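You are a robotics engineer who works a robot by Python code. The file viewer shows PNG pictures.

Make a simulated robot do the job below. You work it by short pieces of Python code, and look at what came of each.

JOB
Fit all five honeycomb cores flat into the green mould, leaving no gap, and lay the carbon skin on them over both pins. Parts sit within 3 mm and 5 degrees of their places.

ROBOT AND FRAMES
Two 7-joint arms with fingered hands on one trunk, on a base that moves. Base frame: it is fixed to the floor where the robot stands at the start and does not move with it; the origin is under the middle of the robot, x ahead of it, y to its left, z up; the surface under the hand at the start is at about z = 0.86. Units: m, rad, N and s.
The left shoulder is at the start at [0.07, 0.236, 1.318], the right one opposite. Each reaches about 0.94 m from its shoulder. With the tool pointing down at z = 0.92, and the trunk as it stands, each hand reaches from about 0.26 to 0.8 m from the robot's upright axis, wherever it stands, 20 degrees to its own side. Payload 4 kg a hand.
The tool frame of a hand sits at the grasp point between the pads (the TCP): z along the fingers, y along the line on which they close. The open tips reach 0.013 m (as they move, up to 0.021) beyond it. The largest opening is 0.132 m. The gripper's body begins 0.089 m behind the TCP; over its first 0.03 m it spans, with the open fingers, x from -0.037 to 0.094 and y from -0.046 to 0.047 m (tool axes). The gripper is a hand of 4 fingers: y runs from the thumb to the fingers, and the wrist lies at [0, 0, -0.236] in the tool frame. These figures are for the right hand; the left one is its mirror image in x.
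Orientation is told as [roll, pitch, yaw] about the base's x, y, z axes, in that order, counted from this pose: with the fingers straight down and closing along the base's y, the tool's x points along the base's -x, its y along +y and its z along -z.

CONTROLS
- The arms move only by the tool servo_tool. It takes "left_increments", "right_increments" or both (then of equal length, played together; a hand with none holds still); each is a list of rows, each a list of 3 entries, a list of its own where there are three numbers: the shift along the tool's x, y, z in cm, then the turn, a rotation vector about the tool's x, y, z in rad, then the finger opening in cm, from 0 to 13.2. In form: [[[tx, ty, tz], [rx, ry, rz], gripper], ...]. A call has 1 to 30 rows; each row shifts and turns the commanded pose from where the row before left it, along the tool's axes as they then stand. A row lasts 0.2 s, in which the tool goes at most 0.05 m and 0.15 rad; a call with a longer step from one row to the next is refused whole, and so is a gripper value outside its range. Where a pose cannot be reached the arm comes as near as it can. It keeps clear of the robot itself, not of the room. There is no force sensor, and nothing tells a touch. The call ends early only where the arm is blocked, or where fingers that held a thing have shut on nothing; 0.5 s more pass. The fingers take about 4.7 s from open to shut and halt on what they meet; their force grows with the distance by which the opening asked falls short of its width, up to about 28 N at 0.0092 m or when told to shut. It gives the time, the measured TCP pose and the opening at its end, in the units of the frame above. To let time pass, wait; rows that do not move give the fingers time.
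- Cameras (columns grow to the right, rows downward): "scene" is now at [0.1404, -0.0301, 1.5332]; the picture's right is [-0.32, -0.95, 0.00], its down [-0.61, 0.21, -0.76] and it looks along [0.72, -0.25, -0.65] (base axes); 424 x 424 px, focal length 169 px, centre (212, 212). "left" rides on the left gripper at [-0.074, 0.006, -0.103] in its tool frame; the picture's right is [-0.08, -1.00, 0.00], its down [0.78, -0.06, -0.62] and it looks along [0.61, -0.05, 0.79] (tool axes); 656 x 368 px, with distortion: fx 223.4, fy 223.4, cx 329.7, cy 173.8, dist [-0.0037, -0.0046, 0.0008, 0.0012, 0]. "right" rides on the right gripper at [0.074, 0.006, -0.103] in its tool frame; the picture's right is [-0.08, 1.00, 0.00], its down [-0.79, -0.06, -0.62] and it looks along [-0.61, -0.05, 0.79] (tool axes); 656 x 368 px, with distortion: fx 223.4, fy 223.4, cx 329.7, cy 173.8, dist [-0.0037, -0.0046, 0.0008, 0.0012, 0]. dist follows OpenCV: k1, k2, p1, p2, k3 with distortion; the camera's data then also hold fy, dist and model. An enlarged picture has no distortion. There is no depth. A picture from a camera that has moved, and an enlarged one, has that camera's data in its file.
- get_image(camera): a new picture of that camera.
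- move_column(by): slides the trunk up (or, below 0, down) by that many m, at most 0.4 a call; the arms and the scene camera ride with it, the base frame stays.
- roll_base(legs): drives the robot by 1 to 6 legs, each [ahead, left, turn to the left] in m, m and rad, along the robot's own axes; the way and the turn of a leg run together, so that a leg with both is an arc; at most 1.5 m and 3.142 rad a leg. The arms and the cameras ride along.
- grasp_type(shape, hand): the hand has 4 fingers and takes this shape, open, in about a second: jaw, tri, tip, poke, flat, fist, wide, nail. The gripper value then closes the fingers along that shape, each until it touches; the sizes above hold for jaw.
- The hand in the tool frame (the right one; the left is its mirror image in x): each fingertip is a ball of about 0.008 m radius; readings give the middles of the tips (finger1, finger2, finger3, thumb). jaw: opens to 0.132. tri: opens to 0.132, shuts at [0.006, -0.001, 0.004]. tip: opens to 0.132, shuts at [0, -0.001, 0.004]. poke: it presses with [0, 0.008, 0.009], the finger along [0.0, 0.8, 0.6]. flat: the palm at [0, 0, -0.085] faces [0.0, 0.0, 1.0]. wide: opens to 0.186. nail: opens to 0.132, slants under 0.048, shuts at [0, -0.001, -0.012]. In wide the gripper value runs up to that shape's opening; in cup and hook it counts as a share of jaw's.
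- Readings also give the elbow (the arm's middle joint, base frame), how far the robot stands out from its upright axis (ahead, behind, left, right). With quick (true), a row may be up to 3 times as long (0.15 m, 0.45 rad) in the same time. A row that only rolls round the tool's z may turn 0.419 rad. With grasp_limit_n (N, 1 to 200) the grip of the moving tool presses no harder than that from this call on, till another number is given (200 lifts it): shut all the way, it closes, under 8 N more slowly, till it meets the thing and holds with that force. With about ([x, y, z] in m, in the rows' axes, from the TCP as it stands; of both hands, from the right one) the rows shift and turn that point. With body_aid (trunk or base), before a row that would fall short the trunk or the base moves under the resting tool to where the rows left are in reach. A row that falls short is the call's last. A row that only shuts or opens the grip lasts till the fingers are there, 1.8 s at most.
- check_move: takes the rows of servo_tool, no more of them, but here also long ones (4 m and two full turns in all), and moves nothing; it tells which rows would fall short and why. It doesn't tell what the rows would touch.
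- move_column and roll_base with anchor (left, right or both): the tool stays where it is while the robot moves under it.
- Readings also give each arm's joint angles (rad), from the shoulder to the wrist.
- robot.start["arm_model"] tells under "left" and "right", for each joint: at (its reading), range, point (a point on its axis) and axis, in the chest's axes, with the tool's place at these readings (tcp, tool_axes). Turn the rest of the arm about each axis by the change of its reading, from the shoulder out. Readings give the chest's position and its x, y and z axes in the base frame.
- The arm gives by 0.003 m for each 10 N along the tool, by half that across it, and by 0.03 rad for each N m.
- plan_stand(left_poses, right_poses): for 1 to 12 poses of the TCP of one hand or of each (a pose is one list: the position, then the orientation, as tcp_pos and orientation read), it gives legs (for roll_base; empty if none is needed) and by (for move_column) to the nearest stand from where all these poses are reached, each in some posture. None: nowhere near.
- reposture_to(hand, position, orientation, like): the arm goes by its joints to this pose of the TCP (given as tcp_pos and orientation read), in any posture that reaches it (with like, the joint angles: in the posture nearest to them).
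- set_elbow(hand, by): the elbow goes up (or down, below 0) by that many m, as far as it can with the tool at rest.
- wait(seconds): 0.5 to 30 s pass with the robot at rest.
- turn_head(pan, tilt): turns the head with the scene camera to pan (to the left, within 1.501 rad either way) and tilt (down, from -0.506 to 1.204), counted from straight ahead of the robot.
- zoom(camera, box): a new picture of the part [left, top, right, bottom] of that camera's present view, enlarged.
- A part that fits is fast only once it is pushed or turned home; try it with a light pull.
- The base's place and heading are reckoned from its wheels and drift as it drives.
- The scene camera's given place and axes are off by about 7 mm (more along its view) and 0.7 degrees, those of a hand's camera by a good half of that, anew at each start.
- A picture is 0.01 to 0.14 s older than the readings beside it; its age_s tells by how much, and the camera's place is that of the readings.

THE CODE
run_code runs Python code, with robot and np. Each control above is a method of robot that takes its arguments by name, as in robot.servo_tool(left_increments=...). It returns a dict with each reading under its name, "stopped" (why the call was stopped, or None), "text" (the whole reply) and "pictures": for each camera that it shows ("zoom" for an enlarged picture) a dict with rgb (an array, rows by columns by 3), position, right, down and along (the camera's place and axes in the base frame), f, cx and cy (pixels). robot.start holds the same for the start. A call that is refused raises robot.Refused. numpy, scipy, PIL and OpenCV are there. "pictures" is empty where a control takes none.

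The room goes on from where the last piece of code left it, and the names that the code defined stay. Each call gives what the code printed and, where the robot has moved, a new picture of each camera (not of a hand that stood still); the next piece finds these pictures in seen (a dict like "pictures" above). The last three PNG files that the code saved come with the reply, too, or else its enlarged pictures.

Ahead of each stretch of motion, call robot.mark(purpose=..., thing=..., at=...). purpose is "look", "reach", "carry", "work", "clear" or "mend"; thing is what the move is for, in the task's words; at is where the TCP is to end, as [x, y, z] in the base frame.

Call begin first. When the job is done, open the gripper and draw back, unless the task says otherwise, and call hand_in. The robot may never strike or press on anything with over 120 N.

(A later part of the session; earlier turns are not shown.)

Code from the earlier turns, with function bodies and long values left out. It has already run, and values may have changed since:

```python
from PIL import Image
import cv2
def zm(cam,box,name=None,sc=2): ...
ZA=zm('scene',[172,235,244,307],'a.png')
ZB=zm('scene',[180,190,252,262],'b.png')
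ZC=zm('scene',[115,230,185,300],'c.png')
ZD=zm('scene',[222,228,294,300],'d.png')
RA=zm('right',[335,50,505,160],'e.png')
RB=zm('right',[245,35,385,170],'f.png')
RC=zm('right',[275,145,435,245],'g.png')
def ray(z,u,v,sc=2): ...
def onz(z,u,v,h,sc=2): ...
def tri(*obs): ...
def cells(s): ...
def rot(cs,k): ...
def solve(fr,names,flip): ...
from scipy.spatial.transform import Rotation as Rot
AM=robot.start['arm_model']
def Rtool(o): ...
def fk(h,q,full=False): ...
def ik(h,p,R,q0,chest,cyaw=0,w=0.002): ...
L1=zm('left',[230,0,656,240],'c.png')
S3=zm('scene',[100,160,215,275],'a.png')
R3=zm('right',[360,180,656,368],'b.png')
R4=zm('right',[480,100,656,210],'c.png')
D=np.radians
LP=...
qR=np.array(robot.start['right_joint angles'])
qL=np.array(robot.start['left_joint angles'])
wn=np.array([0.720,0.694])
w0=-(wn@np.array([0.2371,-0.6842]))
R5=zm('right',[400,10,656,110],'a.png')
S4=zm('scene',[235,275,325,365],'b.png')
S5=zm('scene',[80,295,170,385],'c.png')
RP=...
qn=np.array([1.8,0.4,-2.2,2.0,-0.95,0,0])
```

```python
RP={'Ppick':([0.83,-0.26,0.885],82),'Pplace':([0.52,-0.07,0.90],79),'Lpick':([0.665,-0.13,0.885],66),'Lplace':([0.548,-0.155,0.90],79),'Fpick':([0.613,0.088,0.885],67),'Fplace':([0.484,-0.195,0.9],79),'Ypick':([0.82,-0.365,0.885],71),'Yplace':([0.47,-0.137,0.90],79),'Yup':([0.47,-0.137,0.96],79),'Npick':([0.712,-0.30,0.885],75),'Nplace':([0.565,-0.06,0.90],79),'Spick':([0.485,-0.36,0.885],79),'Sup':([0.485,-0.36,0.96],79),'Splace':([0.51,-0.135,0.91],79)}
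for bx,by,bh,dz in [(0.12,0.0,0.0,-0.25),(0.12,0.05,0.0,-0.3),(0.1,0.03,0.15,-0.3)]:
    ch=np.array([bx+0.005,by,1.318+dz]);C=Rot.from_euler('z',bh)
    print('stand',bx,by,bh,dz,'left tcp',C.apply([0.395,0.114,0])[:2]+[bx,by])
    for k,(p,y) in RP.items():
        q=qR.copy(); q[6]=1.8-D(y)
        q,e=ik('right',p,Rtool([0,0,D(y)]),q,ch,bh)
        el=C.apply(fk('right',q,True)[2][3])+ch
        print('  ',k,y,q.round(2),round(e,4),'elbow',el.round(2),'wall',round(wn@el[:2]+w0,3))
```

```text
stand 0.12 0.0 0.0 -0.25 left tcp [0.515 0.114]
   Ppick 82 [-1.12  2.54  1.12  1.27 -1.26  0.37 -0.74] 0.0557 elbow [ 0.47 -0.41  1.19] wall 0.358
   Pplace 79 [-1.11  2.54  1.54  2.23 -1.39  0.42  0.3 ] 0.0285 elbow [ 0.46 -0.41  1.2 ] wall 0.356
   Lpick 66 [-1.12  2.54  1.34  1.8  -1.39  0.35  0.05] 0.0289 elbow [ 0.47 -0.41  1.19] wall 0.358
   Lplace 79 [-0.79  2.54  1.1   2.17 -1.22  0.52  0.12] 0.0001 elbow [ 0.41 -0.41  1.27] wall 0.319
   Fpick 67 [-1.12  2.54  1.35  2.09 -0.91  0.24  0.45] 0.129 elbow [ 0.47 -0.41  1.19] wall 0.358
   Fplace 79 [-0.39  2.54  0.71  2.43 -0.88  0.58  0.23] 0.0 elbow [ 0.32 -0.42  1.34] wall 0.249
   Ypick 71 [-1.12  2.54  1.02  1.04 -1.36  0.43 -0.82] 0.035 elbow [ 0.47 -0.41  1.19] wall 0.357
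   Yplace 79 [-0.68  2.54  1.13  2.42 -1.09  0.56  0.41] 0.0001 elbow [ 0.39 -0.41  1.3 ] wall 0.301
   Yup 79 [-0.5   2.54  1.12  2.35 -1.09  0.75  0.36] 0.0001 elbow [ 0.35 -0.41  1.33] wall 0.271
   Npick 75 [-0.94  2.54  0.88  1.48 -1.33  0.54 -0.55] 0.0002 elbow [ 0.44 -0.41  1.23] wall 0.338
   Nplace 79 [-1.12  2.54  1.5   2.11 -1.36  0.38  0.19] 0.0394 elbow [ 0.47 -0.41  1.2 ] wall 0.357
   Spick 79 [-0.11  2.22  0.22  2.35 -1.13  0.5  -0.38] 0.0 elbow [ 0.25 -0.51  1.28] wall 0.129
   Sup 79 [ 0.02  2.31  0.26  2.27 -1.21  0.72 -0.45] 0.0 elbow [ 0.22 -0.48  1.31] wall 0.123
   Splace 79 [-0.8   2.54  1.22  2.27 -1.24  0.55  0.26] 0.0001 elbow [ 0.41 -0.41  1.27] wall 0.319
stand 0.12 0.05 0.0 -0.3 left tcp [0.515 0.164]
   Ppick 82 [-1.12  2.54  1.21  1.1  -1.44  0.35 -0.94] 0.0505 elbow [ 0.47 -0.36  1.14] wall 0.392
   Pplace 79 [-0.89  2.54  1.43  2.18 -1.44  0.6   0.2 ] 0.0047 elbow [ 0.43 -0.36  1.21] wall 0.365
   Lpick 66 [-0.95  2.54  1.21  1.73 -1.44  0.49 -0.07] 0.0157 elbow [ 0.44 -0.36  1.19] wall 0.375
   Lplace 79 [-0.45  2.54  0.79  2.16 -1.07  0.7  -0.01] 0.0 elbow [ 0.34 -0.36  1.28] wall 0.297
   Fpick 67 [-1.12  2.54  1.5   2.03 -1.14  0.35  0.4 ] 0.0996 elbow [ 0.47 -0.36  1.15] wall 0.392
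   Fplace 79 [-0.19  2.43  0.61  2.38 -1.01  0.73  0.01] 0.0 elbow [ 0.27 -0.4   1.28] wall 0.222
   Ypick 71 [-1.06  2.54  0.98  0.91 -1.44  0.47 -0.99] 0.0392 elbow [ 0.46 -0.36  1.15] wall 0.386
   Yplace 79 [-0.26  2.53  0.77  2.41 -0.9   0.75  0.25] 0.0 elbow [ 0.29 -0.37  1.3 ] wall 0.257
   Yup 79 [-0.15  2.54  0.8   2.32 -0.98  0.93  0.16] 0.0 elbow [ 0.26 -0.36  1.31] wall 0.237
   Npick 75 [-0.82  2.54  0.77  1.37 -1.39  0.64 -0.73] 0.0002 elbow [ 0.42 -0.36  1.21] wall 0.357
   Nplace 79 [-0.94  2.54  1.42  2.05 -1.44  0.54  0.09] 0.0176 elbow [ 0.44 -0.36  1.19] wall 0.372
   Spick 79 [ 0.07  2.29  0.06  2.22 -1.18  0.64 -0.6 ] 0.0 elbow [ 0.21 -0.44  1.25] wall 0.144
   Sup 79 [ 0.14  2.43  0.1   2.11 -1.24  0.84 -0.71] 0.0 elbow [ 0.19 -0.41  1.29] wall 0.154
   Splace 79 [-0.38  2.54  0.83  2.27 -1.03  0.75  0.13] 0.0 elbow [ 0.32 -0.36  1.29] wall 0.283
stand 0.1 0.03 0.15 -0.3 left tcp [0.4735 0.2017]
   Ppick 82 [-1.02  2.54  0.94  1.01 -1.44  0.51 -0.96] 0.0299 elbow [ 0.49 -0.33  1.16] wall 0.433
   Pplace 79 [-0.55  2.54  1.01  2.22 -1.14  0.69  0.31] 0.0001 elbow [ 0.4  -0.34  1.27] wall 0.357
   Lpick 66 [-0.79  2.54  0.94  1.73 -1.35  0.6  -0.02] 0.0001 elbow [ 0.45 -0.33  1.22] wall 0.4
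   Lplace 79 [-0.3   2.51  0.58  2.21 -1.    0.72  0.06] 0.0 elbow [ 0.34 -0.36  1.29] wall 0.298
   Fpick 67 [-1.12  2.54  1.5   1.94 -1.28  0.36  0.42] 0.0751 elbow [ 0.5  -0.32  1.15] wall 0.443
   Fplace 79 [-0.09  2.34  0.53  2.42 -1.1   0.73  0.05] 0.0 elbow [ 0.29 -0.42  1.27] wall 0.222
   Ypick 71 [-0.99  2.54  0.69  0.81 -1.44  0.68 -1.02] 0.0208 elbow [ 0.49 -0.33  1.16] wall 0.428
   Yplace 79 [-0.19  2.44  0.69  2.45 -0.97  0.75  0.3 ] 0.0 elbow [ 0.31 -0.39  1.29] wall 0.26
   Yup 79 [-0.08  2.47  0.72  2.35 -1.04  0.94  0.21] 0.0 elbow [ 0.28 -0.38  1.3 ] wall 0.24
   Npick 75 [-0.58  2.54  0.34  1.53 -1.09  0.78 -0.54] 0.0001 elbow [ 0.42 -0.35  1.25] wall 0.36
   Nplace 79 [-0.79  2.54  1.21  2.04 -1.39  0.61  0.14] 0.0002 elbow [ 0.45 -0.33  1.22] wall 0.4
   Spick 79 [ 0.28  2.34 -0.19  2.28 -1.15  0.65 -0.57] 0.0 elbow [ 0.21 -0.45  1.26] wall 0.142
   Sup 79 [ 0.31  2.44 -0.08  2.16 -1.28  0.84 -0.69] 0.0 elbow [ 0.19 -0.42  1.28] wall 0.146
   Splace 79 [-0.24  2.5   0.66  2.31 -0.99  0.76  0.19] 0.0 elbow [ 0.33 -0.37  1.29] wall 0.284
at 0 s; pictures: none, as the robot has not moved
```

```python
import time
def rodr(a,t):
    K=np.array([[0,-a[2],a[1]],[a[2],0,-a[0]],[-a[1],a[0],0]]);return np.eye(3)+np.sin(t)*K+(1-np.cos(t))*K@K
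AMn={h:dict(ax=np.array(m['axis'])/np.linalg.norm(m['axis'],axis=1)[:,None],pt=np.array(m['point']),at=np.array(m['at']),tcp=np.array(m['tcp']),R=np.array(m['tool_axes']).T,rg=np.array(m['range'])) for h,m in AM.items()}
def fkj(h,q):
    m=AMn[h];R=np.eye(3);t=np.zeros(3);pts=[];ax=[]
    for i in range(7):
        pts.append(R@m['pt'][i]+t);ax.append(R@m['ax'][i])
        Ri=rodr(m['ax'][i],q[i]-m['at'][i]);t=R@(m['pt'][i]-Ri@m['pt'][i])+t;R=R@Ri
    p=R@m['tcp']+t;ax=np.array(ax);pts=np.array(pts)
    return p,R@m['R'],pts,np.vstack([np.cross(ax,p-pts).T,ax.T])
def ikm(h,p,R,q0,chest,cyaw,n=60,j7=False):
    C=rodr([0,0,1],cyaw);pl=C.T@(np.array(p)-chest);Rl=C.T@R;rg=AMn[h]['rg'];q=np.array(q0,float)
    for it in range(n):
        a,b,pts,J=fkj(h,q);e=np.r_[pl-a,cv2.Rodrigues(Rl@b.T)[0].ravel()]
        dq=J.T@np.linalg.solve(J@J.T+1e-5*np.eye(6),e)
        nv=np.linalg.svd(J)[2][-1]
        wl=np.exp(-(q-rg[:,0])/0.1);wh=np.exp(-(rg[:,1]-q)/0.1)
        if not j7: wl[6]=wh[6]=0
        g=(wl-wh)/(wl.sum()+wh.sum())
        if it<n-4: dq+=nv*(nv@g)*0.15
        q+=dq*min(1,0.3/np.abs(dq).max())
    mg=np.minimum(q-rg[:,0],rg[:,1]-q)
    return q,np.linalg.norm(e),mg[:7 if j7 else 6].min(),C@pts[3]+chest
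t0=time.time();res=[]
for bx,by in [(0.12,0.0),(0.15,0.03),(0.12,0.05),(0.17,0.0),(0.1,-0.03)]:
  for bh in (0.35,0.5,0.65,0.8):
    for dz in (-0.2,-0.3):
      ch=np.array([bx,by,1.318+dz]);out={}
      for k in ('Ypick','Fpick','Yplace','Spick','Ppick','Fplace'):
        p,y=RP[k];q,e,mg,el=ikm('right',p,Rtool([0,0,D(y)]),qR,ch,bh,n=40)
        out[k]=(round(mg,2) if e<1e-3 else -9)
        if k=='Spick': wl=round(wn@el[:2]+w0,2)
      res.append((min(out.values()),bx,by,bh,dz,list(map(float,out.values())),wl))
for r in sorted(res,reverse=True)[:15]: print(r)
print(time.time()-t0)
```

```text
code12:23: RuntimeWarning: divide by zero encountered in scalar divide
  q+=dq*min(1,0.3/np.abs(dq).max())
(np.float64(-0.12), 0.1, -0.03, 0.5, -0.3, [0.21, -0.1, -0.12, 0.04, 0.15, -0.11], np.float64(0.12))
(np.float64(-0.13), 0.12, 0.05, 0.35, -0.3, [0.14, -0.07, -0.13, 0.11, 0.09, -0.07], np.float64(0.15))
(np.float64(-0.2), 0.15, 0.03, 0.35, -0.3, [0.19, -0.11, -0.2, 0.06, 0.14, -0.17], np.float64(0.14))
(np.float64(-0.2), 0.12, 0.0, 0.5, -0.3, [0.23, -0.02, -0.2, 0.02, 0.19, -0.17], np.float64(0.13))
(np.float64(-0.2), 0.12, 0.0, 0.35, -0.2, [0.26, -0.18, -0.2, 0.0, 0.17, -0.18], np.float64(0.13))
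(np.float64(-0.2), 0.12, 0.0, 0.35, -0.3, [0.13, -0.2, -0.1, 0.07, 0.06, -0.08], np.float64(0.13))
(np.float64(-0.21), 0.12, 0.05, 0.5, -0.3, [0.24, 0.08, -0.21, -0.02, 0.21, -0.13], np.float64(0.16))
(np.float64(-0.21), 0.1, -0.03, 0.65, -0.3, [0.26, 0.06, -0.21, -0.07, 0.23, -0.18], np.float64(0.13))
(np.float64(-0.21), 0.1, -0.03, 0.5, -0.2, [0.35, -0.07, -0.21, -0.03, 0.27, -0.21], np.float64(0.13))
(np.float64(-0.23), 0.17, 0.0, 0.35, -0.3, [0.2, -0.19, -0.23, -0.06, 0.15, -0.23], np.float64(0.13))
(np.float64(-0.23), 0.12, 0.05, 0.35, -0.2, [0.28, -0.06, -0.23, 0.11, 0.21, -0.17], np.float64(0.15))
(np.float64(-0.27), 0.12, 0.05, 0.65, -0.3, [0.28, 0.2, -0.27, -0.17, 0.26, -0.17], np.float64(0.18))
(np.float64(-0.27), 0.1, -0.03, 0.35, -0.2, [0.2, -0.27, -0.1, 0.0, 0.09, -0.11], np.float64(0.13))
(np.float64(-0.28), 0.12, 0.0, 0.65, -0.3, [0.27, 0.12, -0.28, -0.14, 0.25, -0.22], np.float64(0.15))
(np.float64(-0.29), 0.1, -0.03, 0.8, -0.3, [0.27, 0.19, -0.29, -0.23, 0.26, -0.22], np.float64(0.14))
1.5037250518798828
at 0 s; pictures: none, as the robot has not moved
```

```python
import warnings;warnings.filterwarnings('ignore')
t0=time.time();res=[]
for bx in (0.0,0.03,0.06,0.09,0.12):
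 for by in (-0.04,0.0,0.04,0.08,0.12):
  for bh in (0.3,0.45,0.6,0.75):
    for dz in (-0.12,-0.2,-0.28):
      ch=np.array([bx,by,1.318+dz]);out={}
      for k in ('Yup','Ypick','Fpick','Spick','Ppick','Fplace','Yplace'):
        p,y=RP[k];q,e,mg,el=ikm('right',p,Rtool([0,0,D(y)]),qR,ch,bh,n=30)
        out[k]=(round(mg,2) if e<1e-3 else -9)
        if k=='Spick': wl=round(wn@el[:2]+w0,2)
        if out[k]<-0.05: break
      res.append((float(min(out.values())),bx,by,bh,dz,list(map(float,out.values())),float(wl)))
for r in sorted(res,reverse=True)[:20]: print(r)
print(time.time()-t0)
```

```text
(0.11, 0.0, 0.08, 0.6, -0.28, [0.14, 0.2, 0.16, 0.11, 0.17, 0.18, 0.11], 0.19)
(0.09, 0.0, 0.04, 0.6, -0.28, [0.17, 0.26, 0.1, 0.12, 0.13, 0.17, 0.09], 0.17)
(0.07, 0.03, 0.12, 0.45, -0.28, [0.16, 0.1, 0.11, 0.17, 0.07, 0.21, 0.1], 0.21)
(0.05, 0.03, 0.12, 0.6, -0.28, [0.08, 0.33, 0.22, 0.05, 0.23, 0.11, 0.05], 0.22)
(0.05, 0.0, 0.08, 0.6, -0.2, [0.09, 0.09, 0.22, 0.2, 0.17, 0.16, 0.05], 0.19)
(0.03, 0.03, 0.08, 0.45, -0.28, [0.17, 0.15, 0.04, 0.17, 0.03, 0.16, 0.08], 0.18)
(0.03, 0.0, 0.04, 0.6, -0.2, [0.07, 0.17, 0.15, 0.22, 0.18, 0.11, 0.03], 0.17)
(0.03, 0.0, 0.0, 0.6, -0.12, [0.03, 0.05, 0.04, 0.32, 0.05, 0.1, 0.05], 0.17)
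(0.03, 0.0, 0.0, 0.6, -0.2, [0.06, 0.21, 0.07, 0.24, 0.17, 0.08, 0.03], 0.15)
(0.03, 0.0, 0.0, 0.6, -0.28, [0.18, 0.2, 0.03, 0.14, 0.09, 0.14, 0.09], 0.15)
(0.02, 0.03, 0.08, 0.45, -0.2, [0.05, 0.09, 0.08, 0.28, 0.1, 0.11, 0.02], 0.18)
(0.02, 0.0, -0.04, 0.75, -0.28, [0.11, 0.31, 0.11, 0.03, 0.22, 0.07, 0.02], 0.14)
(0.01, 0.06, 0.12, 0.45, -0.28, [0.1, 0.2, 0.14, 0.12, 0.11, 0.12, 0.01], 0.21)
(0.01, 0.03, 0.08, 0.6, -0.28, [0.11, 0.3, 0.18, 0.06, 0.2, 0.12, 0.01], 0.19)
(0.01, 0.0, 0.08, 0.75, -0.12, [0.01, 0.09, 0.39, 0.14, 0.23, 0.15, 0.03], 0.22)
(0.01, 0.0, 0.08, 0.75, -0.2, [0.05, 0.35, 0.34, 0.05, 0.39, 0.14, 0.01], 0.2)
(0.01, 0.0, 0.0, 0.75, -0.28, [0.11, 0.35, 0.17, 0.01, 0.25, 0.09, 0.02], 0.16)
(-0.0, 0.03, 0.12, 0.45, -0.2, [0.08, -0.0, 0.15, 0.27, 0.11, 0.16, 0.05], 0.21)
(-0.01, 0.03, 0.12, 0.6, -0.12, [-0.01, -0.0, 0.31, 0.23, 0.15, 0.14, 0.01], 0.23)
(-0.01, 0.03, 0.12, 0.6, -0.2, [0.03, 0.23, 0.3, 0.14, 0.3, 0.13, -0.01], 0.21)
4.124592542648315
at 0 s; pictures: none, as the robot has not moved
```

```python
RP['Ypick']=([0.812,-0.362,0.885],71);RP['Ppick']=([0.822,-0.258,0.885],82)
RP['Yhi']=([0.812,-0.362,0.95],71);RP['Fhi']=([0.613,0.088,0.96],67)
t0=time.time();res=[]
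for bx in (0.0,0.02,0.04,0.06,0.08):
 for by in (0.0,0.03,0.06,0.09,0.12):
  for bh in (0.45,0.52,0.6,0.67):
    for dz in (-0.24,-0.28,-0.32,-0.36):
      ch=np.array([bx,by,1.318+dz]);out={};j4=[]
      for k in ('Yplace','Ypick','Yhi','Ppick','Fpick','Fhi','Spick','Sup','Fplace'):
        p,y=RP[k];q,e,mg,el=ikm('right',p,Rtool([0,0,D(y)]),qR,ch,bh,n=40)
        out[k]=(round(mg,2) if e<1e-3 else -9);j4.append(q[3])
        if k=='Spick': wl=round(wn@el[:2]+w0,2)
        if out[k]<0.0: break
      if min(j4)>0.6: res.append((float(min(out.values())),bx,by,bh,dz,list(map(float,out.values())),float(wl),float(round(min(j4),2))))
for r in sorted(res,reverse=True)[:15]: print(r)
r=sorted(res,reverse=True)[0];_,bx,by,bh,dz=r[:5]
for k,(p,y) in RP.items():
    q,e,mg,el=ikm('right',p,Rtool([0,0,D(y)]),qR,np.array([bx,by,1.318+dz]),bh,n=60)
    print(k,q.round(2),round(mg,2),el.round(2),'yaw range',round(y-np.degrees(3-q[6])),round(y+np.degrees(3+q[6])))
```

```text
(0.06, 0.0, 0.06, 0.6, -0.24, [0.06, 0.27, 0.26, 0.19, 0.17, 0.09, 0.16, 0.07, 0.15], 0.18, 0.61)
(0.05, 0.0, 0.03, 0.6, -0.24, [0.05, 0.27, 0.21, 0.17, 0.12, 0.05, 0.17, 0.08, 0.12], 0.16, 0.66)
(0.04, 0.02, 0.09, 0.52, -0.24, [0.04, 0.23, 0.22, 0.15, 0.15, 0.09, 0.18, 0.09, 0.15], 0.19, 0.61)
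(0.03, 0.04, 0.12, 0.45, -0.24, [0.03, 0.2, 0.19, 0.13, 0.15, 0.09, 0.2, 0.11, 0.15], 0.2, 0.6)
(0.03, 0.02, 0.06, 0.52, -0.24, [0.03, 0.23, 0.17, 0.14, 0.1, 0.04, 0.19, 0.1, 0.11], 0.17, 0.66)
(0.02, 0.0, 0.06, 0.67, -0.24, [0.03, 0.37, 0.32, 0.27, 0.23, 0.15, 0.09, 0.02, 0.13], 0.18, 0.63)
(0.01, 0.04, 0.09, 0.52, -0.28, [0.02, 0.23, 0.17, 0.15, 0.14, 0.06, 0.1, 0.01, 0.12], 0.19, 0.6)
(0.01, 0.04, 0.09, 0.45, -0.24, [0.01, 0.19, 0.14, 0.11, 0.1, 0.04, 0.21, 0.11, 0.11], 0.18, 0.66)
(0.01, 0.02, 0.09, 0.6, -0.24, [0.01, 0.34, 0.29, 0.25, 0.22, 0.15, 0.12, 0.03, 0.13], 0.19, 0.64)
(0.01, 0.0, 0.03, 0.67, -0.24, [0.01, 0.34, 0.28, 0.25, 0.18, 0.11, 0.11, 0.02, 0.1], 0.17, 0.67)
(0.01, 0.0, 0.0, 0.67, -0.24, [0.01, 0.32, 0.24, 0.24, 0.13, 0.07, 0.12, 0.04, 0.08], 0.15, 0.71)
(0.0, 0.04, 0.12, 0.52, -0.24, [0.0, 0.29, 0.25, 0.22, 0.21, 0.14, 0.15, 0.06, 0.13], 0.21, 0.64)
(0.0, 0.04, 0.06, 0.52, -0.28, [0.0, 0.21, 0.13, 0.14, 0.09, 0.01, 0.11, 0.02, 0.09], 0.17, 0.65)
(0.0, 0.02, 0.03, 0.6, -0.28, [0.02, 0.25, 0.17, 0.16, 0.1, 0.02, 0.09, 0.0, 0.09], 0.16, 0.64)
(-0.0, 0.0, 0.0, 0.6, -0.24, [0.05, 0.24, 0.18, 0.15, 0.06, -0.0, 0.19, 0.09, 0.1], 0.15, 0.7)
Ppick [-0.88  2.38 -0.21  0.82 -0.72  1.15 -0.68] 0.19 [ 0.5  -0.18  1.21] yaw range -129 215
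Pplace [ 0.01  2.23  0.04  2.29 -1.13  0.51  0.07] 0.22 [ 0.36 -0.31  1.29] yaw range -89 255
Lpick [-0.29  2.24 -0.    1.74 -1.1   0.57 -0.14] 0.32 [ 0.42 -0.27  1.28] yaw range -114 230
Lplace [ 0.22  2.26 -0.31  2.18 -1.13  0.52 -0.24] 0.31 [ 0.33 -0.33  1.29] yaw range -107 237
Fpick [-0.75  2.4   0.71  1.79 -1.21  0.51  0.31] 0.17 [ 0.48 -0.16  1.26] yaw range -87 257
Fplace [ 0.56  2.31 -0.56  2.36 -1.19  0.51 -0.29] 0.15 [ 0.26 -0.37  1.28] yaw range -110 234
Ypick [-0.87  2.27 -0.49  0.73 -0.27  1.27 -0.29] 0.29 [ 0.49 -0.22  1.2 ] yaw range -118 226
Yplace [ 0.43  2.26 -0.33  2.46 -1.17  0.52 -0.05] 0.06 [ 0.29 -0.36  1.28] yaw range -96 248
Yup [ 0.47  2.35 -0.22  2.39 -1.24  0.71 -0.11] 0.12 [ 0.26 -0.35  1.31] yaw range -99 245
Npick [-0.28  2.21 -0.34  1.35 -1.04  0.74 -0.74] 0.35 [ 0.42 -0.28  1.26] yaw range -139 204
Nplace [-0.14  2.25  0.11  2.13 -1.12  0.52 -0.01] 0.32 [ 0.39 -0.28  1.29] yaw range -93 250
Spick [ 0.76  2.41 -1.03  2.06 -1.22  0.46 -0.88] 0.16 [ 0.2  -0.39  1.26] yaw range -144 200
Sup [ 0.68  2.5  -0.86  1.99 -1.33  0.63 -0.96] 0.07 [ 0.19 -0.37  1.3 ] yaw range -148 196
Splace [ 0.3   2.27 -0.26  2.31 -1.16  0.54 -0.12] 0.2 [ 0.31 -0.34  1.29] yaw range -100 244
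Yhi [-0.81  2.31 -0.56  0.64 -0.29  1.41 -0.31] 0.26 [ 0.49 -0.22  1.21] yaw range -119 225
Fhi [-0.61  2.47  0.68  1.72 -1.29  0.67  0.24] 0.09 [ 0.45 -0.16  1.3 ] yaw range -91 253
at 0 s; pictures: none, as the robot has not moved
```

```python
lp=robot.start['pictures']['left']
print('cart',[onz(lp,u,v,h,1).round(2) for u,v,h in [(143,180,0),(30,157,0),(70,285,0.8),(115,342,0.8)]])
cart=min(np.linalg.norm(onz(lp,u,v,h,1)[:2]-[0,0.07]) for u,v,h in [(143,180,0),(30,157,0),(70,285,0.8),(115,342,0.8)])
print(cart)
def show(r,keys=('stopped','time_s','right_tcp_pos','right_orientation','right_grip_width','right_joint angles','right_elbow','robot x, y, heading','chest position')):
    print({k:r.get(k) for k in keys})
if cart>0.7:
    robot.mark(purpose='reach',thing='honeycomb cores',at=[0.485,0.05,0.96])
    r=robot.roll_base(legs=[[0.005,0.074,0],[0,0,0.6]]);show(r)
    r=robot.turn_head(pan=-1.1,tilt=0.62);show(r)
```

```text
cart [array([-0.68,  1.39,  0.  ]), array([-0.53,  2.07,  0.  ]), array([-0.57,  1.14,  0.8 ]), array([-1.35,  1.34,  0.8 ])]
1.2132326839166379
{'stopped': None, 'time_s': 2.8, 'right_tcp_pos': [0.4907, 0.0521, 1.2017], 'right_orientation': [0.001, 0.0, 0.599], 'right_grip_width': 0.1319, 'right_joint angles': [-0.185, 2.386, 0.517, 2.278, -1.114, 0.716, 1.18], 'right_elbow': [0.3859, -0.228, 1.5748], 'robot x, y, heading': [0.007, 0.0721, 0.602], 'chest position': [0.0098, 0.0751, 1.3184]}
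{'stopped': None, 'time_s': 4.3, 'right_tcp_pos': [0.4903, 0.0524, 1.2019], 'right_orientation': [0.001, 0.0, 0.597], 'right_grip_width': 0.1319, 'right_joint angles': [-0.185, 2.386, 0.517, 2.278, -1.114, 0.716, 1.18], 'right_elbow': [0.3845, -0.227, 1.5719], 'robot x, y, heading': [0.007, 0.0721, 0.6], 'chest position': [0.0094, 0.0756, 1.3185]}
at 4 s; pictures: scene, right, left
```

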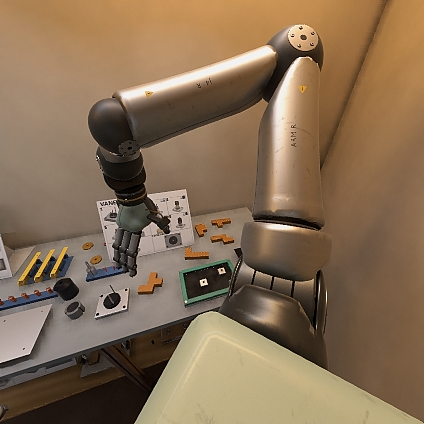

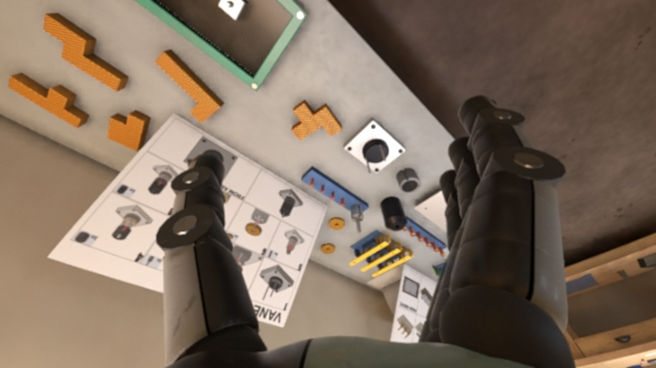

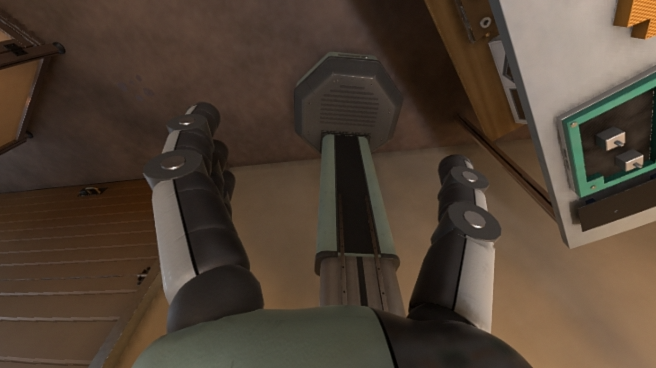

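```python
DB=[];ST=[0]
def reg(z,cam,st,ep): z['cam']=cam;z['st']=st;z['ep']=ep;z['id']=len(DB);DB.append(z);return z
for z,c in ((ZA,'scene'),(ZB,'scene'),(ZD,'scene'),(RA,'right'),(RB,'right'),(RC,'right'),(L1,'left')): reg(z,c,0,0)
def camR(z):
    M=np.array([z['right'],z['down'],z['along']]).T;U,_,Vt=np.linalg.svd(M);return U@Vt
def proj0(z,X):
    Y=(np.atleast_2d(X)-z['position'])@camR(z);return Y[:,:2]/Y[:,2:]*z['f']+[z['cx'],z['cy']]
def shot(cam,box): return reg(zm(cam,box),cam,ST[0],1)
def sv(z,name,sc=2):
    im=Image.fromarray(z['rgb']); im.resize((int(im.width*sc),int(im.height*sc)),Image.LANCZOS).save(name)
ST[0]=1
a=shot('scene',[172,245,243,316]);b=shot('scene',[175,200,246,271]);c=shot('scene',[120,245,191,316])
d=shot('right',[260,88,370,150]);e=shot('right',[0,0,310,160]);f=shot('left',[545,60,656,250])
sv(c,'a.png');sv(d,'b.png');sv(f,'c.png')
robot.mark(purpose='reach',thing='honeycomb cores',at=[0.49,0.052,0.955])
r=robot.move_column(by=-0.245);show(r);ST[0]=2
```

```text
{'stopped': None, 'time_s': 7.9, 'right_tcp_pos': [0.4901, 0.0514, 0.9583], 'right_orientation': [0.001, 0.0, 0.597], 'right_grip_width': 0.1319, 'right_joint angles': [-0.182, 2.388, 0.515, 2.274, -1.114, 0.719, 1.176], 'right_elbow': [0.3864, -0.2255, 1.3249], 'robot x, y, heading': [0.007, 0.0721, 0.6], 'chest position': [0.0086, 0.0744, 1.0727]}
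at 8 s; pictures: scene, right, left, a.png, b.png, c.png
```

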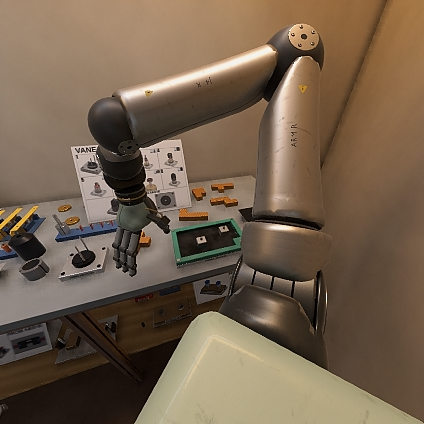

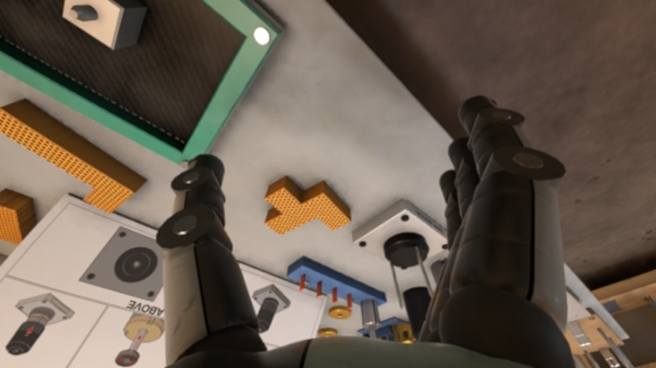

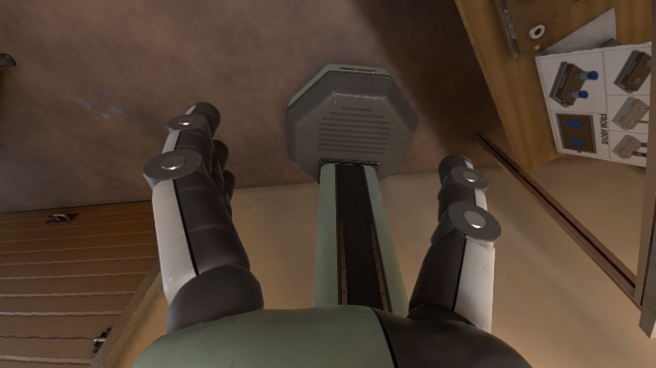

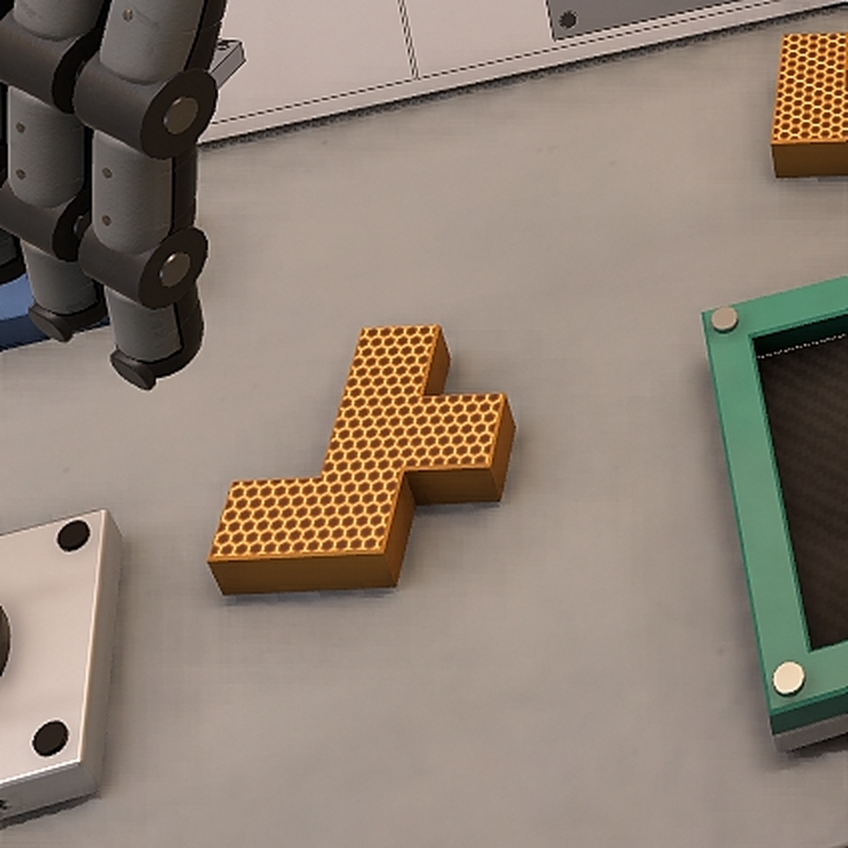

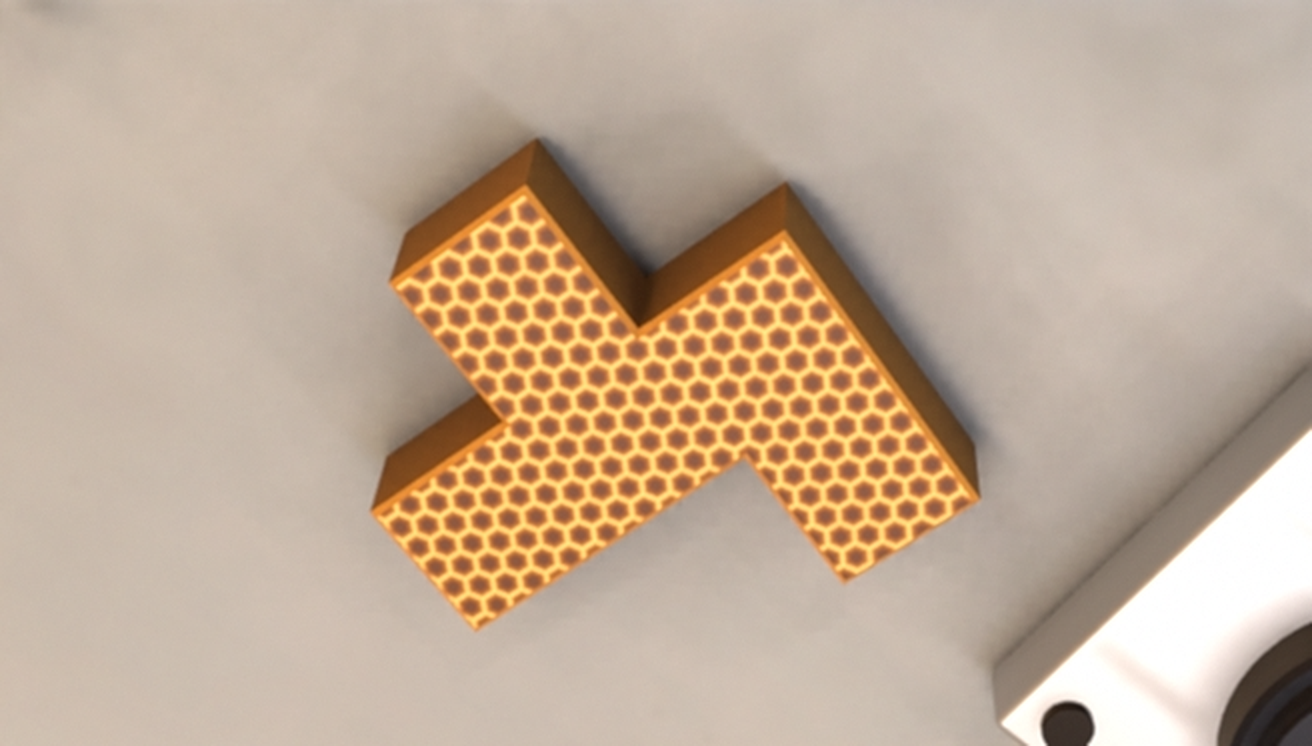

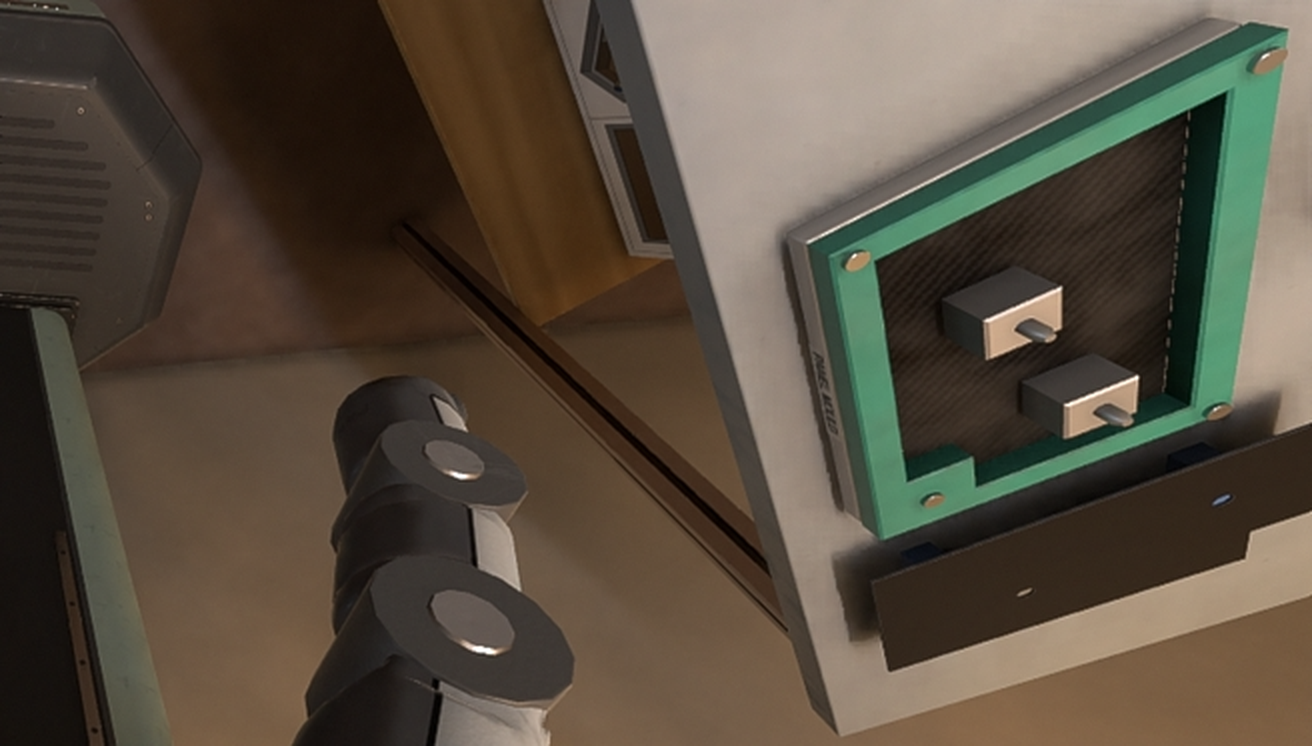

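```python
a=shot('scene',[171,205,242,276]);b=shot('scene',[172,165,243,236]);c=shot('scene',[108,208,179,279])
d=shot('right',[245,165,370,240]);e=shot('right',[0,0,300,170]);f=shot('right',[0,90,170,250]);g=shot('right',[45,0,165,66])
sv(a,'a.png');sv(e,'b.png');sv(c,'c.png')
for z in DB: print(z['id'],z['cam'],z['st'],z['f'],z['position'])
```

```text
0 scene 0 994.8 [ 0.1404 -0.0301  1.5332]
1 scene 0 994.8 [ 0.1404 -0.0301  1.5332]
2 scene 0 994.8 [ 0.1404 -0.0301  1.5332]
3 right 0 751.2 [ 0.3144 -0.2857  1.3068]
4 right 0 613.6 [ 0.3144 -0.2857  1.3068]
5 right 0 832.8 [ 0.3144 -0.2857  1.3068]
6 left 0 330.2 [0.4708 0.1147 1.2535]
7 scene 1 1008.8 [0.1331 0.0575 1.5408]
8 scene 1 1008.8 [0.1331 0.0575 1.5408]
9 scene 1 1008.8 [0.1331 0.0575 1.5408]
10 right 1 1328.6 [0.4251 0.0143 1.3068]
11 right 1 439.5 [0.4251 0.0143 1.3068]
12 left 1 423.4 [0.3291 0.4304 1.2534]
13 scene 2 1008.8 [0.1324 0.0572 1.2954]
14 scene 2 1008.8 [0.1324 0.0572 1.2954]
15 scene 2 1008.8 [0.1324 0.0572 1.2954]
16 right 2 1109.7 [0.4247 0.0137 1.0621]
17 right 2 453.2 [0.4247 0.0137 1.0621]
18 right 2 498.5 [0.4247 0.0137 1.0621]
19 right 2 1116.7 [0.4247 0.0137 1.0621]
at 8 s; pictures: a.png, b.png, c.png
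```

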